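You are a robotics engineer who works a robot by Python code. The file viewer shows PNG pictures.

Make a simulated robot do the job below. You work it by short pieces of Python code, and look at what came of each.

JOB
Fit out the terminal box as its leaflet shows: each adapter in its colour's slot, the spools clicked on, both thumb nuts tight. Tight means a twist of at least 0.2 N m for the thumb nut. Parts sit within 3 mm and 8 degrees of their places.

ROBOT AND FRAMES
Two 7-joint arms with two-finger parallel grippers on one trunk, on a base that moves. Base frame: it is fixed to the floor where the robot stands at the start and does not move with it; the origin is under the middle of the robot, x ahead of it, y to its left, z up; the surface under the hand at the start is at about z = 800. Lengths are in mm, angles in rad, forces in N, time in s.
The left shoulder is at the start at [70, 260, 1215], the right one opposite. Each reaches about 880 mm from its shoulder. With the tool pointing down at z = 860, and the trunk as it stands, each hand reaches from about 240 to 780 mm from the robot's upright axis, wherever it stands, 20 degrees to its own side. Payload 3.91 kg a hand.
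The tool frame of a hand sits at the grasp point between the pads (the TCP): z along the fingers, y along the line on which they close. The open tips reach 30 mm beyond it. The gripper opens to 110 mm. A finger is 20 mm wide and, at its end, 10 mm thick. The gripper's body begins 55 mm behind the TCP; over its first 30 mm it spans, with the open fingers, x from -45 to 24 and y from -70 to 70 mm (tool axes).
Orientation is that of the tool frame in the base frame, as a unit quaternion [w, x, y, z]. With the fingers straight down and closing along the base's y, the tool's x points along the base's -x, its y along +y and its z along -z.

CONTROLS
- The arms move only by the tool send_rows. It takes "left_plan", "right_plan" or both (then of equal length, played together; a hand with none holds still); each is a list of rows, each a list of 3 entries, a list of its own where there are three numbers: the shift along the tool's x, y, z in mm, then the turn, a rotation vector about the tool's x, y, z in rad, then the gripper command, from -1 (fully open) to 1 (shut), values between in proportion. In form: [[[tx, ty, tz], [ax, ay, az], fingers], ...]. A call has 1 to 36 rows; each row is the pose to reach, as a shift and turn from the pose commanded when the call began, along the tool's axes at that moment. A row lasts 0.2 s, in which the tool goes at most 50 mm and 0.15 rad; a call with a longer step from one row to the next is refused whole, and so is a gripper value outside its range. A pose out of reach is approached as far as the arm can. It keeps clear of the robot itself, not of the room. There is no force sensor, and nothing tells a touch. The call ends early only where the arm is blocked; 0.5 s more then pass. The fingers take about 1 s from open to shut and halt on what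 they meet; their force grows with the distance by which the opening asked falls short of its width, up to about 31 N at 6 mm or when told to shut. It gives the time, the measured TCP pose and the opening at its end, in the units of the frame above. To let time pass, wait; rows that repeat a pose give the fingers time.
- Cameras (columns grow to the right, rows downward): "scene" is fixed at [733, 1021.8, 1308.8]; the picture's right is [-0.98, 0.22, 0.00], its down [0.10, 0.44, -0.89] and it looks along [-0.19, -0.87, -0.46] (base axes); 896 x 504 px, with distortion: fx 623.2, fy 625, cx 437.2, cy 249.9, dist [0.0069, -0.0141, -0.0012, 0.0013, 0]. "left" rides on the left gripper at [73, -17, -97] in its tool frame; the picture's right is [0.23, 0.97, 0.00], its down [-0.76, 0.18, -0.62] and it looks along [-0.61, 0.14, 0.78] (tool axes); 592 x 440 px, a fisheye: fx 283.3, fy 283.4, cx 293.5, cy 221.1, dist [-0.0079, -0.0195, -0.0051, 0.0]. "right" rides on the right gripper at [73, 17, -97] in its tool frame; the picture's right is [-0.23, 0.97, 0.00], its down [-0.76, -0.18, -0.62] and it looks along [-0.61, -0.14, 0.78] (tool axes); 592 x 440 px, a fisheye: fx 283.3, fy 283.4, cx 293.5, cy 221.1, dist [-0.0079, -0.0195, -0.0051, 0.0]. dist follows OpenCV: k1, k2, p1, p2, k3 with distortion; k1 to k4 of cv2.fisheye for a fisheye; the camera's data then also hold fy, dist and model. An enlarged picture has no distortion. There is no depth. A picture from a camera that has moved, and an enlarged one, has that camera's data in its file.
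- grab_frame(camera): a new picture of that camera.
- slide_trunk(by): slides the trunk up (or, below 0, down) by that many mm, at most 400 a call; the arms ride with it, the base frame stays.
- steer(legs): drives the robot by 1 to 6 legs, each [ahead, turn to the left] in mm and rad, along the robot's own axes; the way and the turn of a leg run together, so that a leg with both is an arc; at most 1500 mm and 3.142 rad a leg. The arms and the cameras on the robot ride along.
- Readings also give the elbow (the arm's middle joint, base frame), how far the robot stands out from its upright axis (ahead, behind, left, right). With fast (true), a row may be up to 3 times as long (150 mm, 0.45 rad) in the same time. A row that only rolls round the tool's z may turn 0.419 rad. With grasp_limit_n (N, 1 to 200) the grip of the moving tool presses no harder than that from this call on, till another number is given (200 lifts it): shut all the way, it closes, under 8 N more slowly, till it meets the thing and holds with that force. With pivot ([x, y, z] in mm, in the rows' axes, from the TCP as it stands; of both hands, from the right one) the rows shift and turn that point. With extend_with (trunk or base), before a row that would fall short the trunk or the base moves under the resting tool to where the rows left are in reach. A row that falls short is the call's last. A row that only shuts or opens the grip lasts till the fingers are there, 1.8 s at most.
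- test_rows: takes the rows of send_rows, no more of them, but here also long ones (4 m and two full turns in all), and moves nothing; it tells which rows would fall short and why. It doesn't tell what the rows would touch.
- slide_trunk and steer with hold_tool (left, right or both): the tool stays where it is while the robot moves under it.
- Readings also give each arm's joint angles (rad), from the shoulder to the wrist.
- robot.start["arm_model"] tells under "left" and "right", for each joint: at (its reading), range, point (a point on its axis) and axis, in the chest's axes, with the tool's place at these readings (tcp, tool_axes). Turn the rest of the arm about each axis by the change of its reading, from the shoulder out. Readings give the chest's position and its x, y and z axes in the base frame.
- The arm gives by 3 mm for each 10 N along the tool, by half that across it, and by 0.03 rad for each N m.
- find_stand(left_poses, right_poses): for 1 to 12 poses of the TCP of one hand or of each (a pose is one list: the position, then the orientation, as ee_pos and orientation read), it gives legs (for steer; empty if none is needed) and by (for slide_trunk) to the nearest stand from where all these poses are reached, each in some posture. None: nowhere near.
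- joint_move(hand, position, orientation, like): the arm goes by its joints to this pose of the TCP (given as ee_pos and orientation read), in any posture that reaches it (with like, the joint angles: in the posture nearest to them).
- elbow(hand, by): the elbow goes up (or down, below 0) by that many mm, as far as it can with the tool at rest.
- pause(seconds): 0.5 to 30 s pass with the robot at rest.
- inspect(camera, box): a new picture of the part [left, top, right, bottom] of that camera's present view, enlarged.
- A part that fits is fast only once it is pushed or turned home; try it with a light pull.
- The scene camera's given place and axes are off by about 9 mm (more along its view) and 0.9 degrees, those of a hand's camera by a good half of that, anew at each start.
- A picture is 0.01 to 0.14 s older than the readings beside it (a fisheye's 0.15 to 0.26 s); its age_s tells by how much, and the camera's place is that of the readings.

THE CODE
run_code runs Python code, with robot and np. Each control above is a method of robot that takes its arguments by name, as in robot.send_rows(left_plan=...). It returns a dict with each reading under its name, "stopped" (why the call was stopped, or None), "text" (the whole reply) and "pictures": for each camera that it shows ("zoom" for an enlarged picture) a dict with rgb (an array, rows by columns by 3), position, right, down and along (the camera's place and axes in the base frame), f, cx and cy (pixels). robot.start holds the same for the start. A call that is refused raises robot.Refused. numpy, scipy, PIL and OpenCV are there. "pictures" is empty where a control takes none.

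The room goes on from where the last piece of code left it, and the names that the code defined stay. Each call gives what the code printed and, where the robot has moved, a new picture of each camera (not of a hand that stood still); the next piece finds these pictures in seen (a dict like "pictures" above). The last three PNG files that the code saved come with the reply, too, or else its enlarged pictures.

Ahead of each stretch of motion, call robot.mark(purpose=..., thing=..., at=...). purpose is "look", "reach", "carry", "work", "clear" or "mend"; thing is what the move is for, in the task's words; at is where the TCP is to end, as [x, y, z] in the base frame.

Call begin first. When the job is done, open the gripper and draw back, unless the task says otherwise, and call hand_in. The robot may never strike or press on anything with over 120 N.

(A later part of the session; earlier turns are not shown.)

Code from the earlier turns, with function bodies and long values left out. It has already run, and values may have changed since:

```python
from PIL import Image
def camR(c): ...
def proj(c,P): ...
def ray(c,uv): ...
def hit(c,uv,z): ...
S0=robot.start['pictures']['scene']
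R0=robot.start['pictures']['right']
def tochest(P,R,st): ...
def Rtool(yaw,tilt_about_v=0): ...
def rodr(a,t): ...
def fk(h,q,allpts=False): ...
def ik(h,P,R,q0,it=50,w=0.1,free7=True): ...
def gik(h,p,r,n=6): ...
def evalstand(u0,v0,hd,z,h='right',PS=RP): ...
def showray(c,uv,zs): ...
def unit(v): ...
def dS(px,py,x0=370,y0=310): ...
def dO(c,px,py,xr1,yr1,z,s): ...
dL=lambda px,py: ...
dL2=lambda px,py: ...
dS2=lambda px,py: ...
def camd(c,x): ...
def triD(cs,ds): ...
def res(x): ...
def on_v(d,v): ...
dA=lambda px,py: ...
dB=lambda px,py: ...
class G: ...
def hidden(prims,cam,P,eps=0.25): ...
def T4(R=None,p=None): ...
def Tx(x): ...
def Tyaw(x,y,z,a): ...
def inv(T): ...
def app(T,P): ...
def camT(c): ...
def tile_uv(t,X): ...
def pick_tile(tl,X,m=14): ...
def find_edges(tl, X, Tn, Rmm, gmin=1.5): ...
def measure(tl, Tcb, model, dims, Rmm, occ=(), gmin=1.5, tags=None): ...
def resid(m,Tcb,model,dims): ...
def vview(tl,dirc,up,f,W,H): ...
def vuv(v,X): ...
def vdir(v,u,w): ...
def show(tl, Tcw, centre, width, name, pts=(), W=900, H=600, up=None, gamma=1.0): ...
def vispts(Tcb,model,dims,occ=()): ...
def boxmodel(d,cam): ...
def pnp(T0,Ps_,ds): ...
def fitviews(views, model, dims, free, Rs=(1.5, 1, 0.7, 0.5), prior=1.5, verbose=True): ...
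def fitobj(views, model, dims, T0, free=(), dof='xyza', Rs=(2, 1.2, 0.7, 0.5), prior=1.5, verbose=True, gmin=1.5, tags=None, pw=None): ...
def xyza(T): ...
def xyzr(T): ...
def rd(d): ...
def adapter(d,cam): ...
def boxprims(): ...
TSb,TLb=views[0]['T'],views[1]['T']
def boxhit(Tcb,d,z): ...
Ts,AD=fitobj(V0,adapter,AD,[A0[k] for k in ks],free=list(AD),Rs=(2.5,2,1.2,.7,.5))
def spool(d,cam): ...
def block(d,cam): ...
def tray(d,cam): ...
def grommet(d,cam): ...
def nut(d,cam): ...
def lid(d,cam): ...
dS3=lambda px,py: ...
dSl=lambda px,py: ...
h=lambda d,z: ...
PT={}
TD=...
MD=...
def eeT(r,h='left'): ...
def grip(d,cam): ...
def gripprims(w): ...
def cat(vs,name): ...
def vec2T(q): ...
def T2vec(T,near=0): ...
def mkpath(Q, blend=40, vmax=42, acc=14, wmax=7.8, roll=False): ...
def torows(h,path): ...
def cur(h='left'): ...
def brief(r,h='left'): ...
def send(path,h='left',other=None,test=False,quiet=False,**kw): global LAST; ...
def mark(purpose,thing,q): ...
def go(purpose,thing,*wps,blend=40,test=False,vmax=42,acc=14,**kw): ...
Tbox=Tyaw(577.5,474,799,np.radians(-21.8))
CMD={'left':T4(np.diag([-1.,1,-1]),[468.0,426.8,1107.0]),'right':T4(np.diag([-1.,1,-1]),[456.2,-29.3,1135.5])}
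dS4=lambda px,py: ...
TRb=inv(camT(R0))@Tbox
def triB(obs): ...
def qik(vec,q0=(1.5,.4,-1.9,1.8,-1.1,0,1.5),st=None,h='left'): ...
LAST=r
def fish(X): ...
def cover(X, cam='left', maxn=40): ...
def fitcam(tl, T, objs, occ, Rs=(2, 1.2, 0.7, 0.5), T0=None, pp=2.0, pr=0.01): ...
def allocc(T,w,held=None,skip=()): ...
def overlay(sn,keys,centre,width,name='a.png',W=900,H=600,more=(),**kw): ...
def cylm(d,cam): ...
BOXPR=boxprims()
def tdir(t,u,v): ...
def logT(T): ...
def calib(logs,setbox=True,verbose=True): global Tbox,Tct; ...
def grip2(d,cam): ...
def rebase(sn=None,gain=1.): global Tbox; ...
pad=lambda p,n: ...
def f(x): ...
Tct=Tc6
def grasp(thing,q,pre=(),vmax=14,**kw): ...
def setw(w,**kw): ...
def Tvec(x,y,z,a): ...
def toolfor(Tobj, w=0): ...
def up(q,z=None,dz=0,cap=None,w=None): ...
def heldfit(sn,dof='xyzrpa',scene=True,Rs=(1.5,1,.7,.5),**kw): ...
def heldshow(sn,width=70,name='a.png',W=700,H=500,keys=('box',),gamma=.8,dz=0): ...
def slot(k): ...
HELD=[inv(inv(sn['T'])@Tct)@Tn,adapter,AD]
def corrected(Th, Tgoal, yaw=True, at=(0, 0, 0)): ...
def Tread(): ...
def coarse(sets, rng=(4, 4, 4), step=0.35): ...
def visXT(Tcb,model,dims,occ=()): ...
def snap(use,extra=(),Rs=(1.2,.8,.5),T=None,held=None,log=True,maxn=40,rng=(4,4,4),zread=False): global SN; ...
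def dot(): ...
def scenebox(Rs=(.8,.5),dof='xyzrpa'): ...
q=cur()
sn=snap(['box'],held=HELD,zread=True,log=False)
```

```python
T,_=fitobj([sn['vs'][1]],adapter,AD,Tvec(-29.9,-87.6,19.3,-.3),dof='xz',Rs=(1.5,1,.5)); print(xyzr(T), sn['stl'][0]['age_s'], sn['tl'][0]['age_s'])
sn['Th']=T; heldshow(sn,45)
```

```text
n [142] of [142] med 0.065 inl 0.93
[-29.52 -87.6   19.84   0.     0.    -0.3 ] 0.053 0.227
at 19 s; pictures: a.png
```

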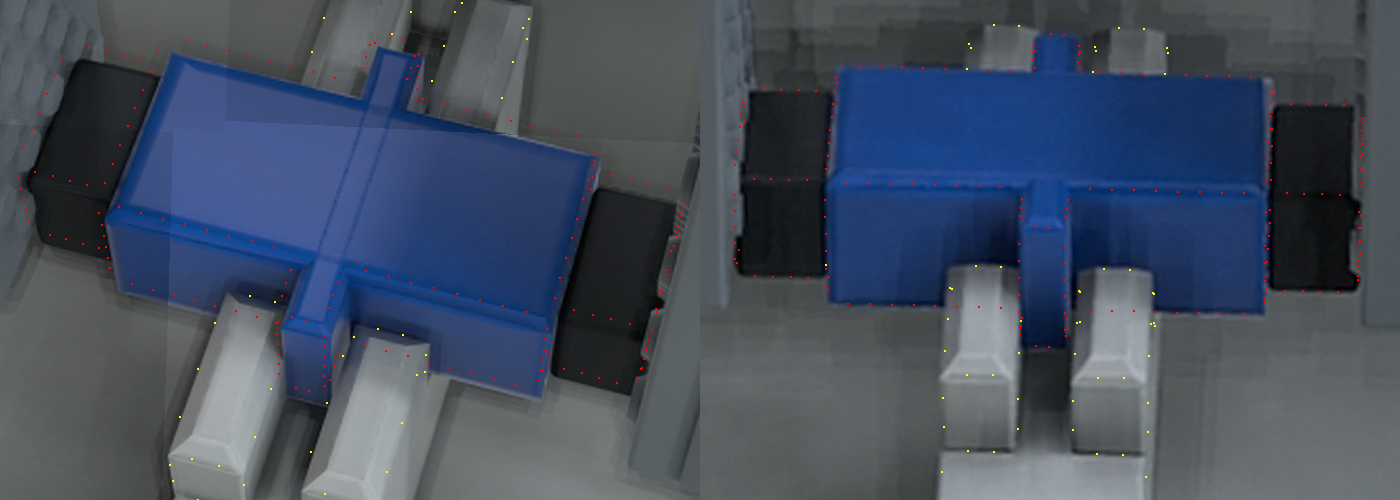

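```python
lib12=r'''
def release(thing,w,pre=()):
    q=cur() if not len(pre) else np.array(pre[-1][:7],float);e=q.copy();e[6]=w
    mark('clear',thing,q);return send(list(pre)+[e],quiet=True)
def reachgrasp(thing,q,zc=75,w=None,blend=35,mid=(),cap=16,quiet=False,**kw):
    c=cur();q=list(q);w=q[6]
    wps=[up(c,max(zc,c[2]))]+list(mid)+[up(q,zc),up(q,dz=14),list(q)+[cap]]
    p=mkpath([c]+wps,[blend]*(len(wps)-2)+[0.1,0.1]);last=p[-1].copy();last[6]=0
    mark('reach',thing,p[-1]);return send(np.r_[p,[p[-1]],[last]],**kw)
def settle(p,n=2): return np.r_[p,np.tile(p[-1],(n,1))]
def afterGrasp(key,refs,dof='xya',**kw):
    global HELD
    T0=PT.pop(key);m,d=MD[key];H0=inv(CMD['left'])@Tbox@T0
    sn=snap(refs,held=(H0,m,d));vh=[dict(tl=sn['tl'],T=sn['T'],occ=[(Tct,gripprims(sn['w']+1.5))])]
    X,Tn=visXT(sn['T']@T0,m,d,vh[0]['occ']);sh=coarse([(sn['tl'],X,Tn,sn['T'][:3,:3])],(3,3,0.1),.25)
    T,_=fitobj(vh,m,d,T4(p=sh)@T0,dof=dof,Rs=(1.2,.8,.5),**kw);HELD=[inv(inv(sn['T'])@Tct)@T,m,d];sn['Th']=T;sn['vs']=vh
    print('part',xyza(T),'was',xyza(T0),'in tool',HELD[0][:3,3],'width',sn['w'])
    return sn
def carry(thing,goal,hover,zc=78,mid=(),blend=35,test=False,**kw):
    q=toolfor(goal);c=cur();p=mkpath([c,up(c,zc)]+list(mid)+[up(q,zc),up(q,dz=hover+6),up(q,dz=hover,cap=6)],[blend]*(2+len(mid))+[.1,.1])
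    if test: return send(p,test=True)
    mark('carry',thing,q);return send(settle(p),**kw)
'''
open('lib.py','a').write(lib12); exec(lib12)
q=cur(); mark('work','blue adapter',up(q,19.3)); send([up(q,20),up(q,19.2)],quiet=True)
release('blue adapter',52)
PT['S8']=Tvec(-30,-87.5,18,0);MD['S8']=(adapter,AD)
b=xyza(PT['G1'])
r=reachgrasp('green adapter',[b[0],b[1],2,b[3],0,0,52])
sn=afterGrasp('G1',['box','G2','G3','B2','spacer','G4'])
heldshow(sn,70,keys=())
```

```text
t 22.8 stop None | read [  10.72 -185.16    2.39   -0.15   -0.19    0.13] w 38.7 | read-cmd [ 0.65 -0.    0.39 -0.11 -0.19  0.13] | q [ 1.61  0.62 -2.11  1.67 -1.05 -0.02  0.67] chest z 1219.7
snap 18 tiles sc 1.37 n 646/1823 med 0.068 inl 0.92 | seen [   9.9  -185.07    2.16   -0.1     0.02    0.11] | seen-cmd [-0.18  0.09  0.16 -0.06  0.02  0.11]
n [144] of [145] med 0.053 inl 0.96
part [   9.85 -185.55   -0.13   -0.18] was [  10.07 -185.16   -0.13   -0.04] in tool [-0.48 -0.04 32.3 ] width 38.7
at 23 s; pictures: scene, left, a.png
```

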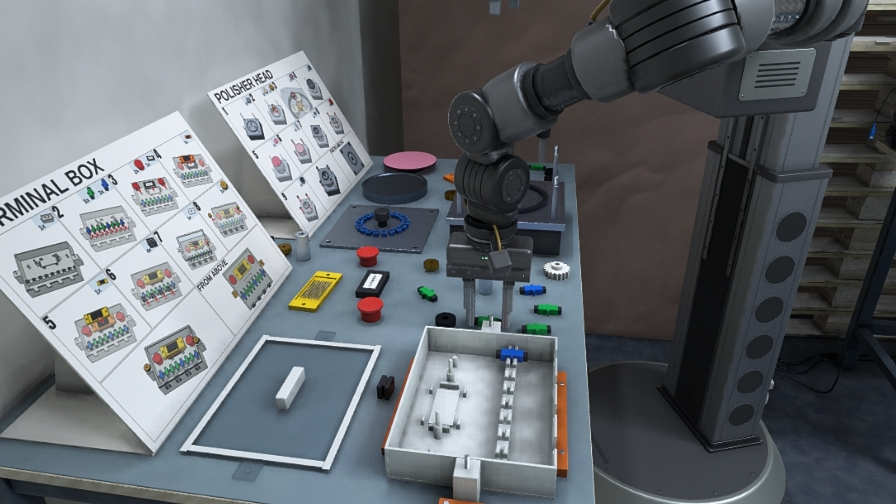

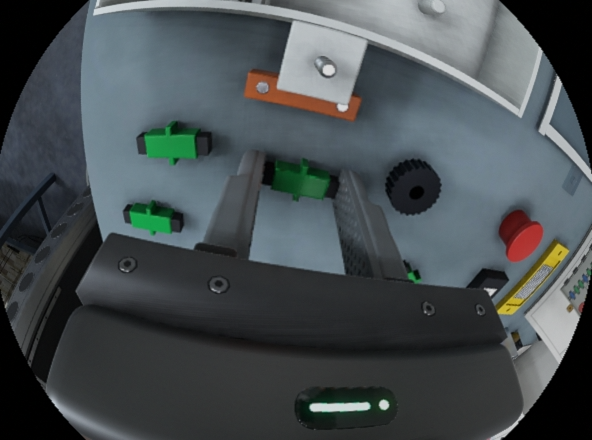

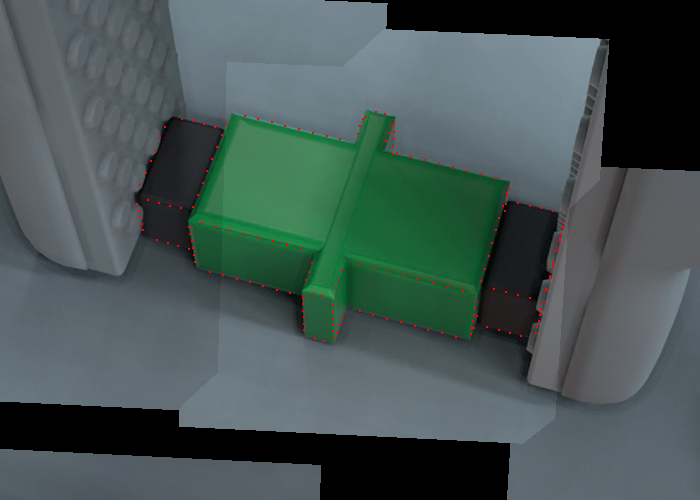

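```python
def slot(k): return Tvec(-30,87.5-25*(k-1),18,0)
def aim(T,off): return Tvec(-off[0],-off[1],-off[2],0)@T@Tvec(0,0,0,-off[3])
OFF=np.array([-.45,0,.2,-.35])
r=carry('green adapter',aim(slot(7),OFF),10.5,zc=74)
sn=snap(['box'],held=HELD)
Th=heldfit(sn,dof='xyz'); dot()
```

```text
t 25.3 stop None | read [-29.37 -61.56  31.19   0.26  -0.06  -0.09] w 38.7 | read-cmd [ 0.15  0.46  0.59 -0.17 -0.06 -0.09] | q [ 1.7   0.84 -2.16  1.56 -1.07  0.09  0.35] chest z 1216.1
snap 22 tiles sc 0.76 n 904/1340 med 0.054 inl 0.96 | seen [-31.16 -61.79  31.69   0.01   0.14   0.01] | seen-cmd [-1.65  0.23  1.1  -0.42  0.14  0.01]
n [144, 158] of [145, 159] med 0.090 inl 0.89
held at [-31.11 -62.35  29.34   0.12  -0.1   -0.07] expected [-31.21 -62.27  29.4    0.12  -0.1   -0.07]
at 25 s; pictures: scene, left, z.png
```

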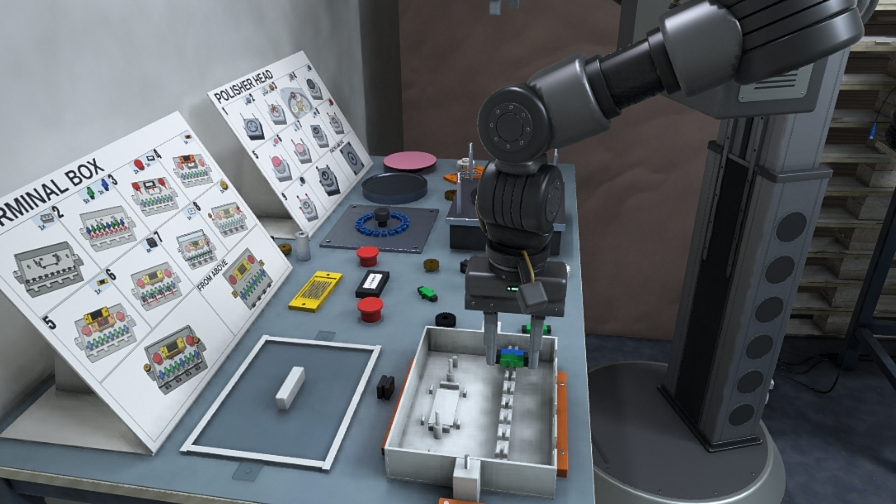

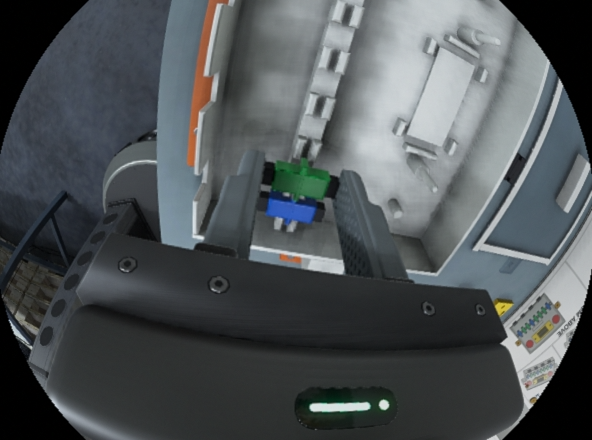

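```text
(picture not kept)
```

```python
lib13=r'''
def hmix(sn,Th,a=.5):
    Te=inv(sn['T'])@Tct@HELD[0];T=Th.copy();T[:3,3]=Th[:3,3]*a+Te[:3,3]*(1-a);return T
def nudge(q,n=3,hold=2):
    c=cur();f=(1-np.cos(np.pi*np.arange(1,n+1)/n))/2
    return send(settle(c+f[:,None]*(np.array(q)-c),hold))
'''
open('lib.py','a').write(lib13); exec(lib13)
q=corrected(hmix(sn,Th),slot(7),yaw=False); print(q)
r=nudge(up(q,dz=7.3),2,2)
sn=snap(['box'],held=HELD,rng=(2.5,2.5,2.5))
Th=heldfit(sn,dof='xyz'); dot()
```

```text
[-28.36 -62.21  19.23   0.43   0.     0.     0.  ]
t 26.2 stop None | read [-27.65 -62.39  26.09   0.2   -0.06  -0.09] w 38.7 | read-cmd [ 0.71 -0.18 -0.44 -0.24 -0.06 -0.09] | q [ 1.69  0.84 -2.16  1.55 -1.07  0.09  0.35] chest z 1216.1
snap 21 tiles sc 0.73 n 888/1335 med 0.050 inl 0.98 | seen [-29.53 -62.2   27.29   0.04   0.12   0.12] | seen-cmd [-1.17  0.01  0.76 -0.39  0.12  0.12]
n [145, 149] of [145, 149] med 0.079 inl 0.92
held at [-29.36 -63.36  23.84   0.1    0.01  -0.04] expected [-29.58 -62.68  24.99   0.1    0.01  -0.04]
at 26 s; pictures: scene, left, z.png
```

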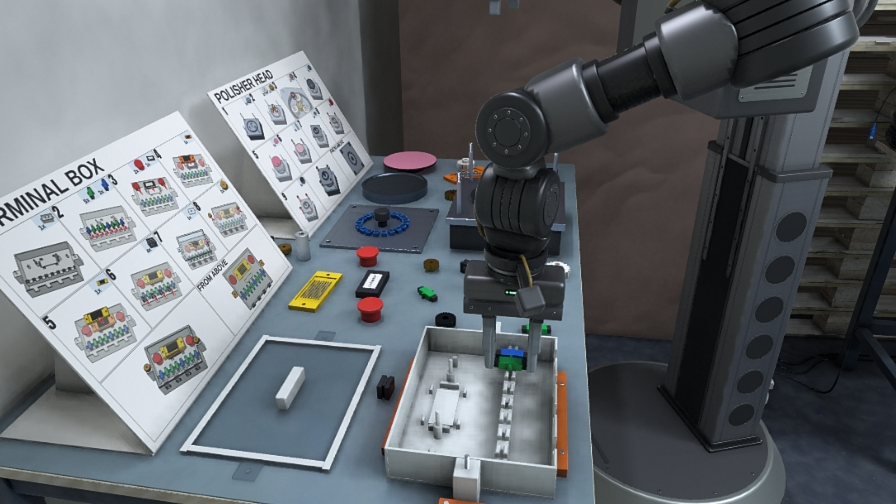

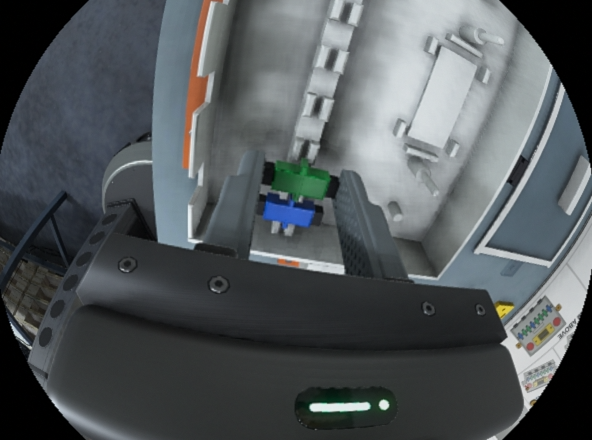

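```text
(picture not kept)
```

```python
q=cur(); q[0]-=.9; q[1]+=.15
r=send(settle(np.array([q]),4))
sn=snap(['box'],held=HELD,rng=(2,2,2))
Th=heldfit(sn,dof='xyz'); dot()
```

```text
t 27.3 stop None | read [-27.72 -62.21  26.09   0.26  -0.06  -0.09] w 38.7 | read-cmd [ 1.54 -0.15 -0.44 -0.17 -0.06 -0.09] | q [ 1.69  0.84 -2.16  1.55 -1.07  0.09  0.35] chest z 1216.1
snap 21 tiles sc 0.68 n 888/1331 med 0.052 inl 0.97 | seen [-29.68 -61.65  26.79   0.05   0.14   0.04] | seen-cmd [-0.42  0.42  0.27 -0.39  0.14  0.04]
n [145, 152] of [145, 152] med 0.090 inl 0.89
held at [-29.58 -62.22  24.49   0.12  -0.07  -0.04] expected [-29.72 -62.12  24.5    0.12  -0.07  -0.04]
at 27 s; pictures: scene, z.png
```

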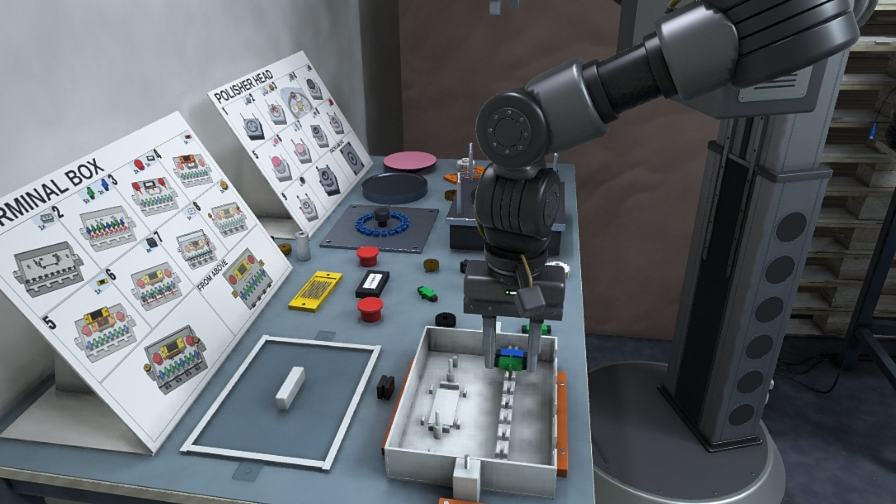

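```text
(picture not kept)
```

```python
q=corrected(hmix(sn,Th),slot(7),yaw=False); print(q)
mark('carry','green adapter',q)
r=send([up(q,dz=6.3),up(q,dz=5.5),up(q,dz=4),up(q,dz=2),up(q,dz=0),up(q,dz=-1),up(q,dz=-1.2)])
def scenez(z0,dof='xz',goal=None):
    T0=T4(p=[0,0,z0])@goal;Tt=inv(Tbox)@CMD['left'];Tt[2,3]=(inv(Tbox)@eeT(LAST))[2,3]
    oc=[(TSb@Tt,gripprims(LAST['left_width']+1.5)),(TSb,BOXPR)];m,d=HELD[1:]
    X,Tn=visXT(TSb@T0,m,d,oc);tl=cover(X,'scene');sh=coarse([(tl,X,Tn,TSb[:3,:3])],(1.5,.1,7),.25)
    T,_=fitobj([dict(tl=tl,T=TSb,occ=oc)],m,d,T4(p=sh)@T0,dof=dof,Rs=(1,.7,.5));print('scene: part at',xyza(T),'goal',xyza(goal))
    show(tl,TSb,T[:3,3]+[0,0,4],70,'a.png',[vispts(TSb@T,m,d,oc)],500,300,gamma=.8);return T
T=scenez(2,goal=slot(7))
```

```text
[-29.6  -62.39  20.03   0.43   0.     0.     0.  ]
t 28.8 stop None | read [-29.01 -62.89  20.29   0.2    0.03  -0.16] w 38.7 | read-cmd [ 0.59 -0.5   1.46 -0.24  0.03 -0.16] | q [ 1.67  0.84 -2.16  1.54 -1.05  0.08  0.34] chest z 1216.1
n [136] of [136] med 0.080 inl 0.94
scene: part at [-29.85 -62.5   18.43   0.  ] goal [-30.  -62.5  18.    0. ]
at 29 s; pictures: scene, left, a.png
```

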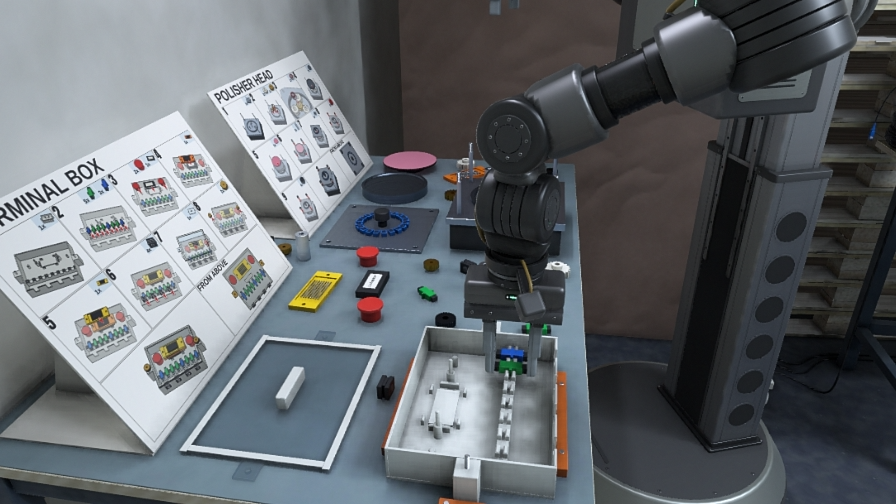

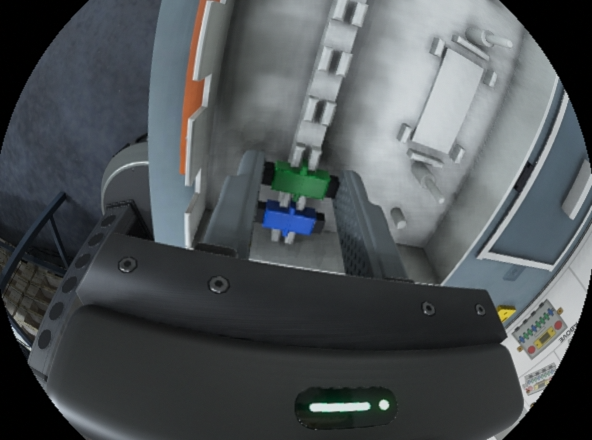

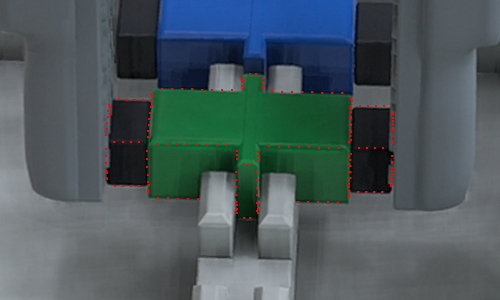

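```python
lib14=r'''
def carry(thing,goal,hover,zc=78,mid=(),blend=35,test=False,tail=(5.5,3.3,1.8,.9,.35,.1,0),**kw):
    q=toolfor(goal);c=cur();p=mkpath([c,up(c,zc)]+list(mid)+[up(q,zc),up(q,dz=hover+7)],blend)
    p=np.r_[p,[up(q,dz=hover+t) for t in tail]]
    if test: return send(p,test=True)
    mark('carry',thing,q);return send(p,**kw)
def scenez(z0,dof='xz',goal=None,width=70):
    T0=T4(p=[0,0,z0])@goal;Tt=inv(Tbox)@CMD['left'];Tt[2,3]=(inv(Tbox)@eeT(LAST))[2,3]
    oc=[(TSb@Tt,gripprims(LAST['left_width']+1.5)),(TSb,BOXPR)];m,d=HELD[1:]
    X,Tn=visXT(TSb@T0,m,d,oc);tl=cover(X,'scene');sh=coarse([(tl,X,Tn,TSb[:3,:3])],(1.5,.1,7),.25)
    T,_=fitobj([dict(tl=tl,T=TSb,occ=oc)],m,d,T4(p=sh)@T0,dof=dof,Rs=(1,.7,.5));print('scene: part at',xyza(T),'goal',xyza(goal))
    show(tl,TSb,T[:3,3]+[0,0,4],width,'a.png',[vispts(TSb@T,m,d,oc)],500,300,gamma=.8);return T
def insertAd(k,thing):
    q=corrected(hmix(SN,SN['Th']),slot(k),yaw=False);print('corr',q-cur());h=cur()[2]-q[2]
    mark('carry',thing,q)
    send([up(q,dz=z) for z in (h-.7,h-1.7,5.3,3.7,1.8,0,-1,-1.3)]);return scenez(2,goal=slot(k))
'''
open('lib.py','a').write(lib14); exec(lib14)
release('green adapter',52)
PT['S7']=slot(7);MD['S7']=(adapter,AD)
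b=xyza(PT['G2'])
r=reachgrasp('green adapter',[b[0],b[1],2,b[3],0,0,52],zc=72)
sn=afterGrasp('G2',['box','G3','B2','spacer','G4','B3'])
heldshow(sn,70,keys=(),W=400,H=280)
if abs(sn['w']-38.8)<1:
    OFF=np.array([-.42,.3,.25,-.38])
    r=carry('green adapter',aim(slot(6),OFF),8.5,zc=72)
    sn=snap(['box'],held=HELD,rng=(3,3,3))
    Th=heldfit(sn,dof='xyz')
```

```text
t 32.9 stop None | read [ -56.91 -176.41    1.49    7.81    0.07    0.09] w 38.9 | read-cmd [ 1.24  1.01 -0.51 -0.05  0.07  0.09] | q [ 1.61  0.78 -2.11  1.9  -1.07 -0.13  0.84] chest z 1218.5
snap 13 tiles sc 1.31 n 576/1519 med 0.069 inl 0.84 | seen [ -57.93 -176.08    1.92    7.67    0.2     0.2 ] | seen-cmd [ 0.23  1.34 -0.08 -0.19  0.2   0.2 ]
n [144] of [146] med 0.055 inl 0.99
part [ -57.75 -177.04   -0.18    7.75] was [ -58.16 -177.42   -0.18    7.86] in tool [-0.98  0.05 32.1 ] width 38.9
t 36.2 stop None | read [-29.86 -36.39  27.99   0.61   0.16   0.03] w 38.9 | read-cmd [-0.22  0.43 -0.36  0.31  0.16  0.03] | q [ 1.69  0.84 -2.17  1.47 -1.07  0.13  0.27] chest z 1219.3
snap 22 tiles sc 1.06 n 898/1218 med 0.057 inl 0.98 | seen [-30.32 -36.55  28.75   0.27   0.36   0.24] | seen-cmd [-0.68  0.27  0.4  -0.02  0.36  0.24]
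n [146, 159] of [146, 159] med 0.070 inl 0.90
held at [-30.34 -37.22  27.31   0.17   0.03   0.36] expected [-30.27 -37.52  26.64   0.17   0.03   0.36]
at 36 s; pictures: scene, left, a.png
```

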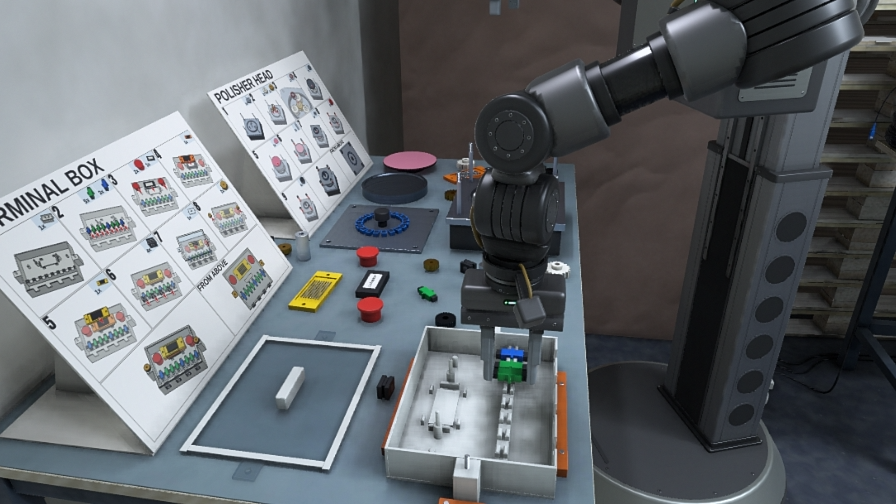

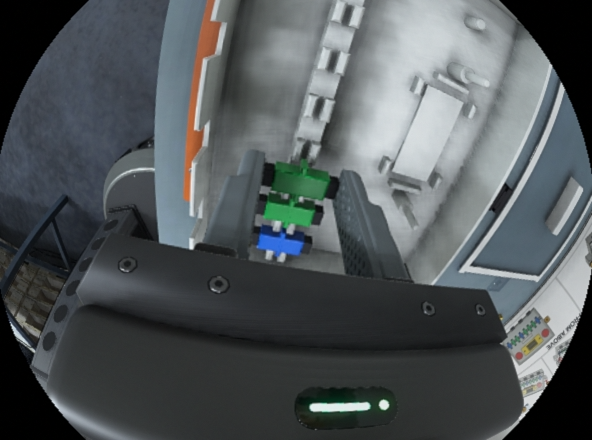

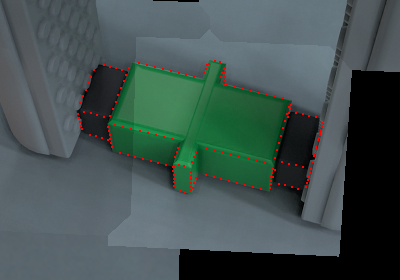

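```python
lib15=r'''
def insertAd(k,thing,gain=.7):
    q=corrected(hmix(SN,SN['Th']),slot(k),yaw=False);c=cur();q[:2]=c[:2]+gain*(q-c)[:2];print('corr',q-c);h=c[2]-q[2]
    mark('carry',thing,q)
    send([up(q,dz=z) for z in (h-.7,h-1.9,5.3,3.7,1.8,0,-1,-1.3)]);T=scenez(2,goal=slot(k));return T[2,3]<19.5
def nextAd(prev,thing0,key,thing,k,refs,w=52,zc=72,du=0):
    global sn,Th
    release(thing0,52);PT['S%d'%prev]=slot(prev);MD['S%d'%prev]=(adapter,AD)
    b=xyza(PT[key]);reachgrasp(thing,[b[0]+du,b[1],2,b[3],0,0,w],zc=zc)
    sn=afterGrasp(key,refs);heldshow(sn,70,'b.png',keys=(),W=400,H=280)
    if abs(sn['w']-38.8)<1:
        carry(thing,aim(slot(k),OFF),8.5,zc=zc);sn=snap(['box'],held=HELD,rng=(3,3,3));Th=heldfit(sn,dof='xyz')
'''
open('lib.py','a').write(lib15); exec(lib15)
ok=insertAd(6,'green adapter'); print(ok)
```

```text
corr [ 0.21 -0.09 -8.98  0.    0.    0.    0.  ]
t 37.9 stop None | read [-28.75 -38.14  19.89   0.61   0.35  -0.1 ] w 38.9 | read-cmd [ 0.67 -1.23  1.81  0.31  0.35 -0.1 ] | q [ 1.67  0.84 -2.17  1.46 -1.05  0.12  0.27] chest z 1219.4
n [151] of [151] med 0.100 inl 0.80
scene: part at [-29.88 -37.5   18.44   0.  ] goal [-30.  -37.5  18.    0. ]
True
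at 38 s; pictures: scene, left, a.png
```

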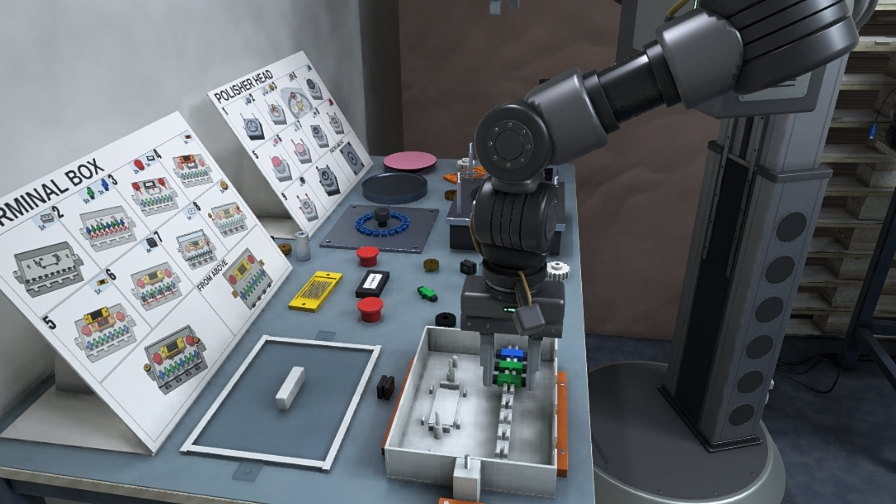

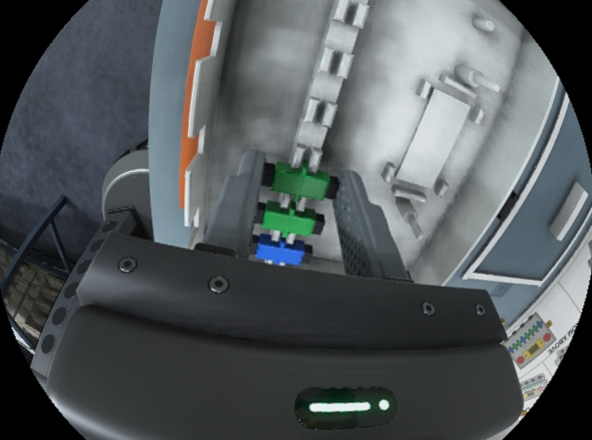

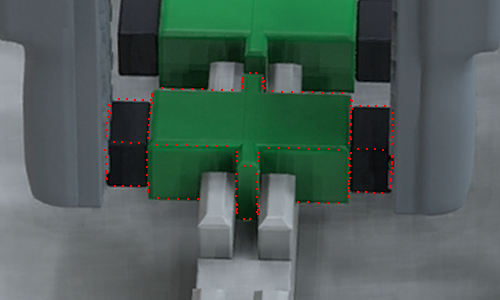

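```python
OFF=np.array([-.55,.3,.3,-.2])
nextAd(6,'green adapter','B2','blue adapter',5,['G3','spacer','G4','B3','gr2','nut1'])
```

```text
t 42.8 stop None | read [ -48.59 -283.84    2.29   13.02   -0.17    0.15] w 38.6 | read-cmd [ 0.62 -0.22  0.29  0.   -0.17  0.15] | q [ 1.58  0.55 -2.07  2.03 -1.12 -0.2   1.28] chest z 1216.4
snap 8 tiles sc 1.18 n 384/477 med 0.048 inl 0.94 | seen [ -49.48 -283.82    2.26   12.92   -0.18    0.22] | seen-cmd [-0.28 -0.19  0.26 -0.1  -0.18  0.22]
n [146] of [146] med 0.046 inl 0.97
part [ -49.62 -283.61   -0.22   12.89] was [ -49.21 -283.62   -0.22   13.02] in tool [ 0.24 -0.08 32.48] width 38.6
t 46.7 stop None | read [-28.15 -11.99  29.49   0.36  -0.13  -0.19] w 38.6 | read-cmd [ 1.22  1.05  0.81  0.14 -0.13 -0.19] | q [ 1.68  0.84 -2.2   1.38 -1.05  0.17  0.2 ] chest z 1222.1
snap 19 tiles sc 1.18 n 878/1037 med 0.046 inl 0.98 | seen [-30.19 -12.4   29.32   0.25   0.18  -0.02] | seen-cmd [-0.82  0.64  0.64  0.03  0.18 -0.02]
n [146, 159] of [146, 159] med 0.071 inl 0.89
held at [-30.27 -12.01  27.26   0.36  -0.24   0.23] expected [-30.27 -12.16  26.84   0.36  -0.24   0.23]
at 47 s; pictures: scene, left, b.png
```

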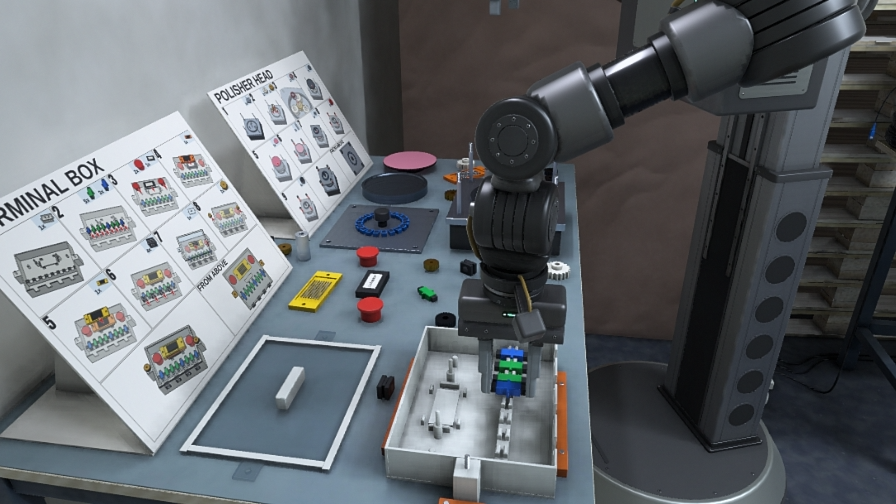

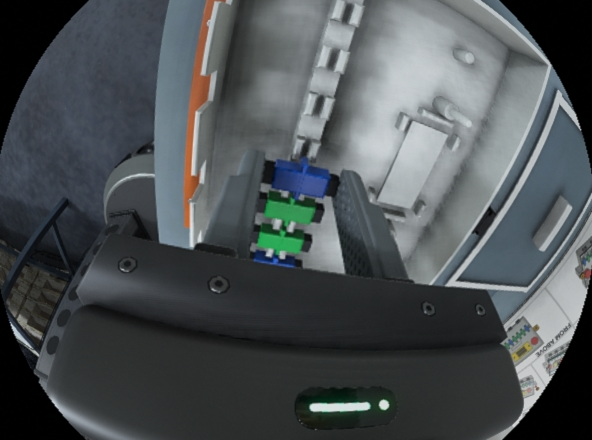

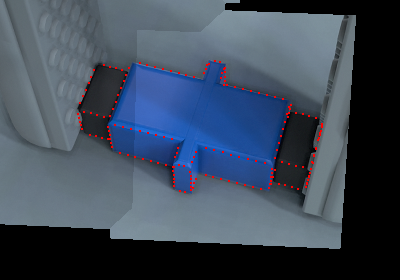

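```python
ok=insertAd(5,'blue adapter'); print(ok)
if ok:
    OFF=np.array([-.65,.5,.4,0])
    nextAd(5,'blue adapter','G3','green adapter',4,['box','spacer','G4','B3','gr2','nut1'])
```

```text
corr [ 0.19 -0.29 -9.05  0.    0.    0.    0.  ]
t 48.5 stop None | read [-29.57 -12.75  20.39   0.36  -0.13  -0.19] w 38.6 | read-cmd [-0.39  0.57  2.05  0.14 -0.13 -0.19] | q [ 1.66  0.84 -2.19  1.37 -1.03  0.17  0.19] chest z 1222.2
n [151] of [155] med 0.087 inl 0.81
scene: part at [-30.52 -12.5   18.72   0.  ] goal [-30.  -12.5  18.    0. ]
True
t 53.1 stop None | read [ -71.75 -231.23    2.19    1.76   -0.07   -0.09] w 39.0 | read-cmd [ 1.02 -0.63  0.19 -0.03 -0.07 -0.09] | q [ 1.59  0.71 -2.1   2.04 -1.1  -0.21  0.94] chest z 1217.3
snap 8 tiles sc 1.12 n 348/1514 med 0.075 inl 0.88 | seen [ -74.07 -230.62    3.13    1.63    0.08    0.39] | seen-cmd [-1.3  -0.02  1.13 -0.16  0.08  0.39]
n [143] of [146] med 0.048 inl 0.90
part [ -73.83 -230.79   -0.24    2.05] was [ -72.77 -230.6    -0.24    1.78] in tool [-0.18  0.26 33.37] width 39.0
t 57.0 stop None | read [-28.95  12.03  29.19  -0.31  -0.09   0.06] w 39.0 | read-cmd [ 0.66 -0.15 -0.28  0.11 -0.09  0.06] | q [ 1.67  0.84 -2.17  1.27 -1.07  0.21  0.09] chest z 1219.6
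snap 20 tiles sc 1.09 n 770/888 med 0.052 inl 0.97 | seen [-30.26  12.12  30.14  -0.55   0.12   0.22] | seen-cmd [-0.65 -0.06  0.66 -0.12  0.12  0.22]
n [146, 157] of [146, 158] med 0.082 inl 0.89
held at [-30.14  12.63  28.08   0.05  -0.16  -0.12] expected [-30.02  11.95  26.76   0.05  -0.16  -0.12]
at 57 s; pictures: scene, left, a.png, b.png
```

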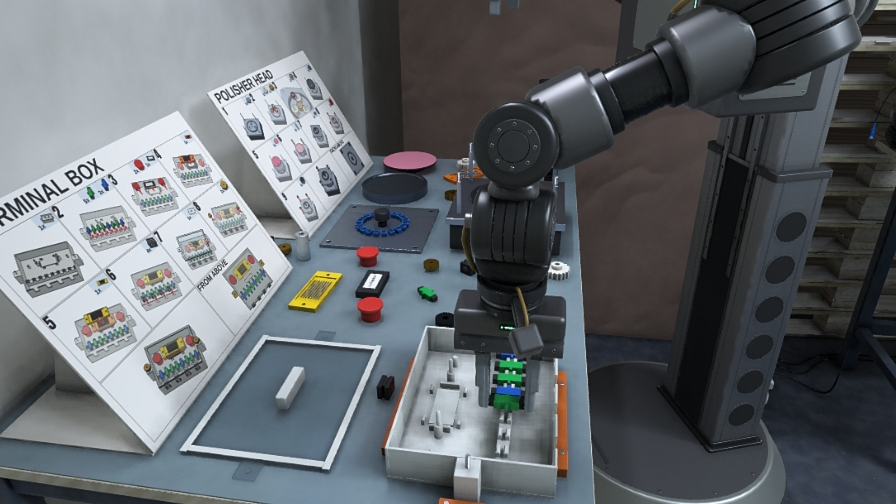

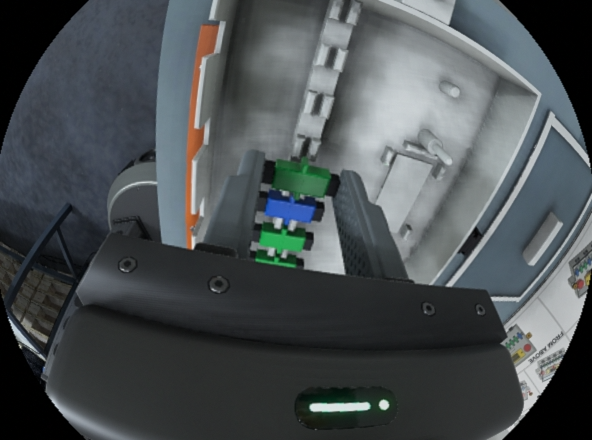

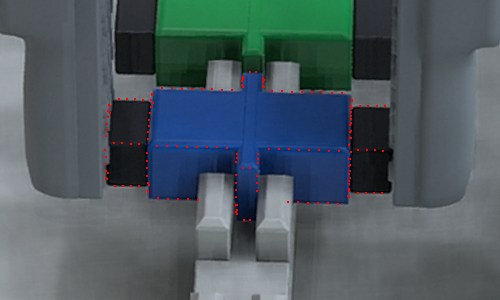

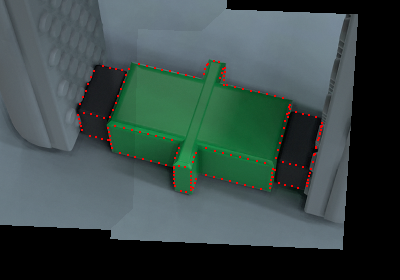

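```python
HELD[0]=inv(inv(sn['T'])@Tct)@hmix(sn,Th,.6)
ok=insertAd(4,'green adapter'); print(ok)
if ok:
    OFF=np.array([-.65,.1,.5,-.1])
    nextAd(4,'green adapter','G4','green adapter',3,['spacer','B3','gr2','nut1','split','sp1','sp2'],zc=74)
```

```text
corr [ 0.08  0.01 -9.82  0.    0.    0.    0.  ]
t 58.7 stop None | read [-28.32  13.45  20.99  -0.31  -0.09   0.06] w 39.0 | read-cmd [ 1.2   1.27  2.64  0.11 -0.09  0.06] | q [ 1.64  0.84 -2.17  1.26 -1.05  0.21  0.09] chest z 1219.6
n [149] of [149] med 0.085 inl 0.87
scene: part at [-29.9   12.5   17.67   0.  ] goal [-30.   12.5  18.    0. ]
True
t 63.8 stop None | read [ 110.88 -248.41    0.79  -43.3    -0.14   -0.09] w 38.9 | read-cmd [ 1.29  0.47 -1.21  0.12 -0.14 -0.09] | q [ 1.58  0.31 -2.09  1.32 -1.07  0.14 -0.09] chest z 1217.0
snap 10 tiles sc 1.51 n 438/495 med 0.072 inl 0.80 | seen [ 109.84 -248.94    2.55  -43.51    0.03    0.18] | seen-cmd [ 0.25 -0.05  0.55 -0.09  0.03  0.18]
n [146] of [146] med 0.058 inl 0.97
part [ 109.9  -248.83   -0.06  -43.43] was [ 109.59 -248.88   -0.06  -43.42] in tool [ 0.12 -0.02 32.61] width 38.9
t 67.9 stop None | read [-29.86  36.82  28.89  -0.06   0.     0.  ] w 38.9 | read-cmd [-0.53 -0.46  0.28 -0.08  0.    0.  ] | q [ 1.64  0.83 -2.16  1.15 -1.08  0.26 -0.01] chest z 1221.5
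snap 22 tiles sc 1.00 n 714/753 med 0.058 inl 0.91 | seen [-29.84  37.71  29.42  -0.23   0.3    0.18] | seen-cmd [-0.51  0.42  0.82 -0.26  0.3   0.18]
n [145, 157] of [146, 158] med 0.068 inl 0.88
held at [-30.01  37.91  26.94   0.28   0.    -0.16] expected [-29.86  37.83  26.82   0.28   0.    -0.16]
at 68 s; pictures: scene, left, a.png, b.png
```

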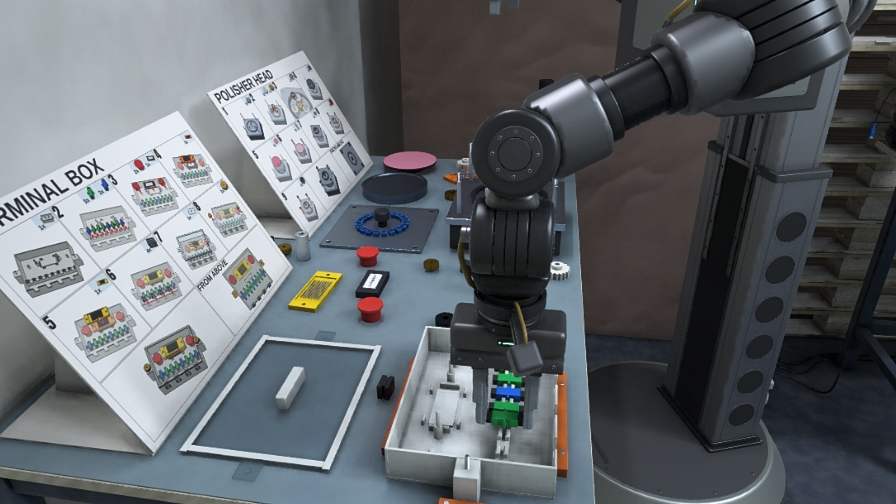

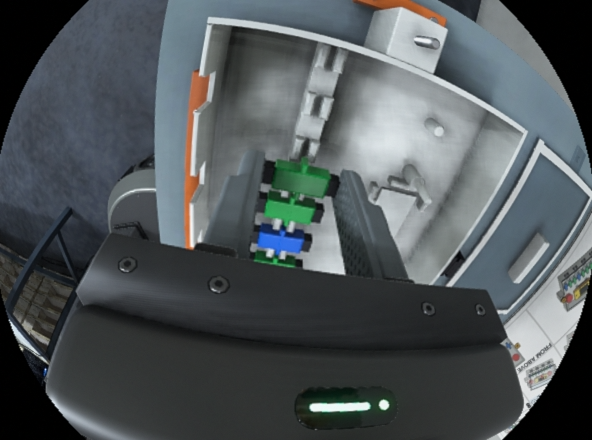

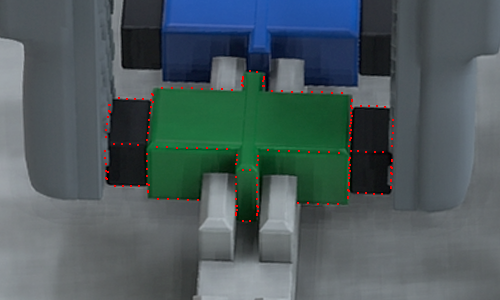

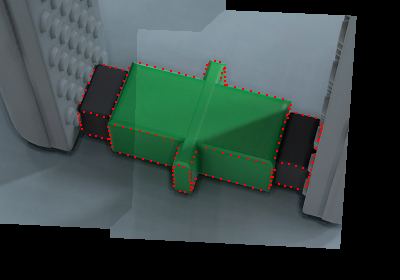

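```python
ok=insertAd(3,'green adapter'); print(ok)
if ok:
    OFF=np.array([-.5,.3,.8,-.2])
    nextAd(3,'green adapter','B3','blue adapter',1,['spacer','gr2','nut1','split','sp2'],w=48,zc=72,du=-.3)
```

```text
corr [-0.04 -0.26 -8.88  0.    0.    0.    0.  ]
t 69.6 stop None | read [-28.    37.01  19.79  -0.06   0.     0.  ] w 38.9 | read-cmd [ 1.37 -0.01  1.36 -0.08  0.    0.  ] | q [ 1.61  0.82 -2.16  1.13 -1.07  0.25 -0.01] chest z 1221.5
n [151] of [151] med 0.086 inl 0.88
scene: part at [-29.96  37.5   18.23   0.  ] goal [-30.   37.5  18.    0. ]
True
t 74.4 stop None | read [   4.96 -334.12    3.09    3.89    0.09   -0.07] w 38.6 | read-cmd [-1.1   0.42  1.09  0.09  0.09 -0.07] | q [ 1.52  0.37 -1.97  1.85 -1.18 -0.16  1.15] chest z 1221.8
snap 10 tiles sc 1.23 n 750/839 med 0.080 inl 0.80 | seen [   5.1  -334.59    2.8     3.93    0.28    0.11] | seen-cmd [-0.96 -0.06  0.8   0.13  0.28  0.11]
n [146] of [146] med 0.047 inl 0.97
part [   5.12 -334.87   -0.14    4.14] was [   6.36 -334.54   -0.14    3.79] in tool [-0.3   0.   32.94] width 38.6
t 79.1 stop None | read [-30.24  88.5   28.59   0.1    0.16   0.03] w 38.6 | read-cmd [-0.73  1.   -0.05  0.12  0.16  0.03] | q [ 1.58  0.77 -2.16  0.84 -1.11  0.38 -0.21] chest z 1219.3
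snap 15 tiles sc 1.11 n 447/449 med 0.042 inl 0.98 | seen [-30.18  87.17  28.61  -0.13   0.45   0.24] | seen-cmd [-0.67 -0.33 -0.03 -0.12  0.45  0.24]
n [146, 111] of [146, 111] med 0.072 inl 0.87
held at [-30.3   86.91  25.62   0.18   0.13   0.08] expected [-30.19  86.9   25.67   0.18   0.13   0.08]
at 79 s; pictures: scene, left, a.png, b.png
```

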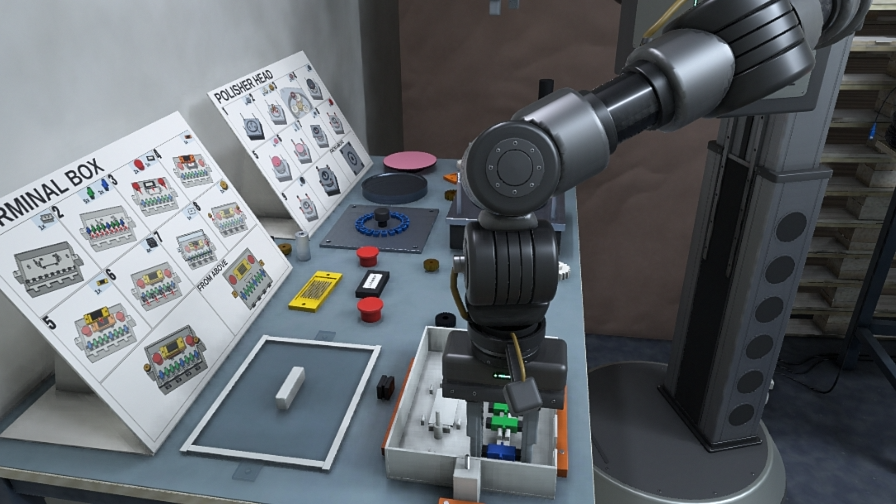

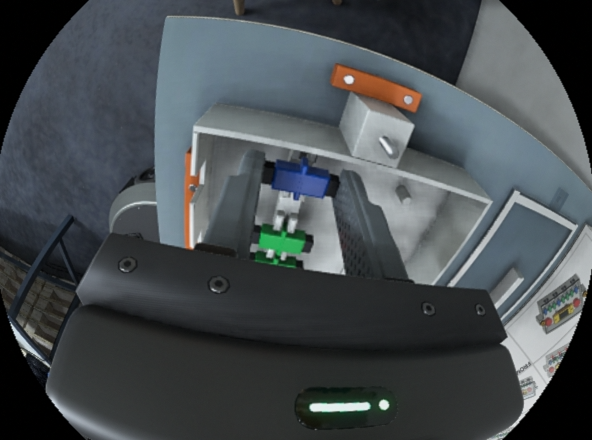

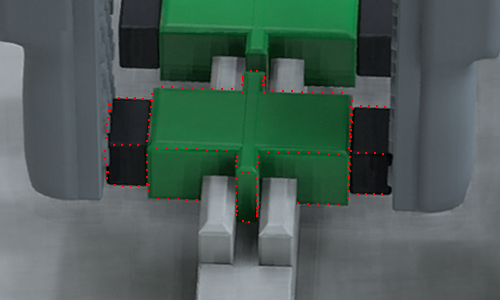

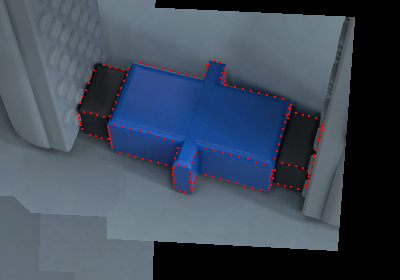

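```python
q=corrected(hmix(SN,SN['Th']),slot(1),yaw=False);c=cur();q[:2]=c[:2]+.9*(q-c)[:2];h=c[2]-q[2];print(q-c)
mark('carry','blue adapter',q)
send([up(q,dz=z) for z in (h-.2,h-.6,6,5,3.5,1.8,0,-1,-1.3)]);T=scenez(2,goal=slot(1))
# far parts from scene + right start view
print('G5',triB([(TSb,dS4(702,222)),(TRb,dO(R0,915,660,600,200,800,1.8))]),boxhit(TSb,dS4(702,222),7))
print('orange',[triB([(TSb,dS4(*a)),(TRb,dO(R0,*b,600,200,800,1.8))])[0] for a,b in (((190,288),(867,279)),((379,237),(938,431)))],boxhit(TSb,dS4(190,288),8),boxhit(TSb,dS4(379,237),8))
Rr=dict(R0)
for b in ((867,279),(938,431),(929,632),(899,689)): print(app(inv(Tbox),hit(R0,proj(R0,np.array([600-b[1]/1.8,200-b[0]/1.8,800.])),807)))
```

```text
[ 0.22  0.53 -7.65  0.    0.    0.    0.  ]
t 81.1 stop None | read [-29.78  87.37  20.49   0.1    0.32   0.06] w 38.6 | read-cmd [-0.5  -0.66  0.8   0.12  0.32  0.06] | q [ 1.56  0.76 -2.16  0.82 -1.1   0.38 -0.21] chest z 1219.3
n [65] of [65] med 0.027 inl 0.94
scene: part at [-30.34  87.5   17.52   0.  ] goal [-30.   87.5  18.    0. ]
G5 (array([ -33.41, -852.02,    4.66]), array([-0.18,  0.51, -1.45,  0.44, -3.4 ,  2.55])) [ -38.08 -846.96    7.  ]
orange [array([ 151.23, -746.  ,    9.39]), array([  88.43, -813.76,    7.92])] [ 148.41 -747.03    8.  ] [  84.42 -811.66    8.  ]
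[ 148.31 -748.31    6.49]
[  84.99 -814.65    6.49]
[ -19.16 -849.96    6.49]
[ -54.15 -845.99    6.49]
at 81 s; pictures: scene, left, a.png
```

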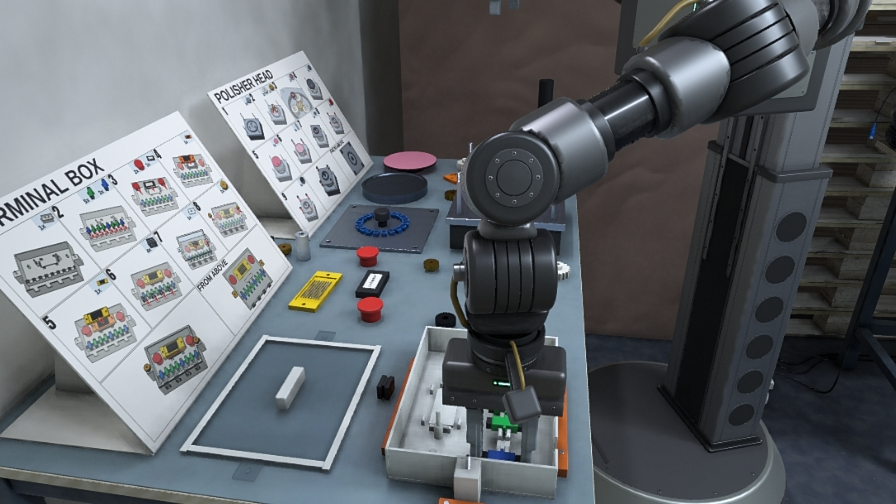

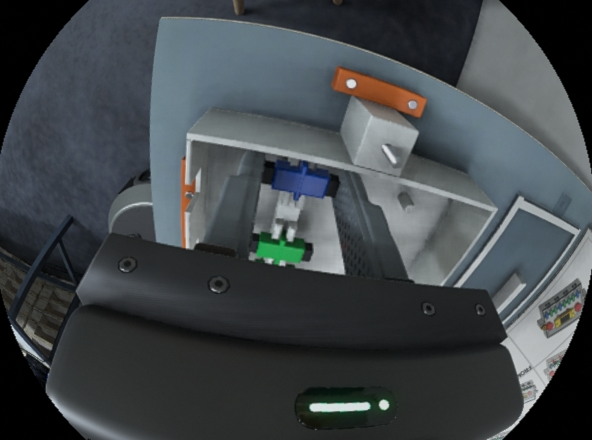

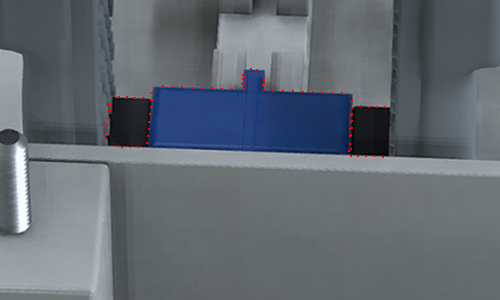

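```python
Rn=robot.grab_frame(camera='right')['pictures']['right']
TRn=inv(camT(Rn))@Tbox
P,e=triB([(TSb,camR(S0)@ray(S0,(546,82))),(TRn,camR(Rn)@ray(Rn,(93,155)))]); print('rod top',app(Tbox,P),e)
PT['G5']=Tvec(-36.6,-848,0,-6.5);MD['G5']=(adapter,AD)
PT['or']=Tvec(117,-781,0,-43.7);MD['or']=(tray,TD)
for hd in (-50,-55,-60):
    st=(0,0,np.radians(hd),1214)
    for z in (2,190):
        q,err,mg,el,p=qik([-36.6,-848,z,-6.5,0,0],st=st); print(hd,z,p.round(0),'err %.0f'%err,q,'mg %.2f'%mg,el.round(0))
Image.fromarray(Rn['rgb']).save('a.png')
```

```text
rod top [ 138.24 -537.65  947.77] [-0.07  0.17 -0.81  0.21 -2.12  2.12]
-50 2 [ 384.  -14. -381.] err 0 [ 1.55 -0.11 -1.99  1.81 -1.17 -0.12  2.29] mg 0.29 [443. 191. -21.]
-50 190 [ 384.  -14. -193.] err 0 [ 2.05 -0.06 -1.86  2.   -1.09  0.3   2.46] mg 0.34 [408. 206. 164.]
-55 2 [ 383.   19. -381.] err 0 [ 1.55 -0.02 -2.    1.9  -1.16 -0.15  2.37] mg 0.30 [447. 223. -20.]
-55 190 [ 383.   19. -193.] err 0 [ 2.05  0.02 -1.87  2.09 -1.09  0.28  2.54] mg 0.38 [411. 238. 166.]
-60 2 [ 380.   52. -381.] err 0 [ 1.56  0.06 -2.02  1.99 -1.16 -0.19  2.45] mg 0.30 [449. 254. -19.]
-60 190 [ 380.   52. -193.] err 0 [ 2.05  0.1  -1.88  2.18 -1.09  0.25  2.63] mg 0.33 [411. 270. 167.]
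at 81 s; pictures: a.png
```

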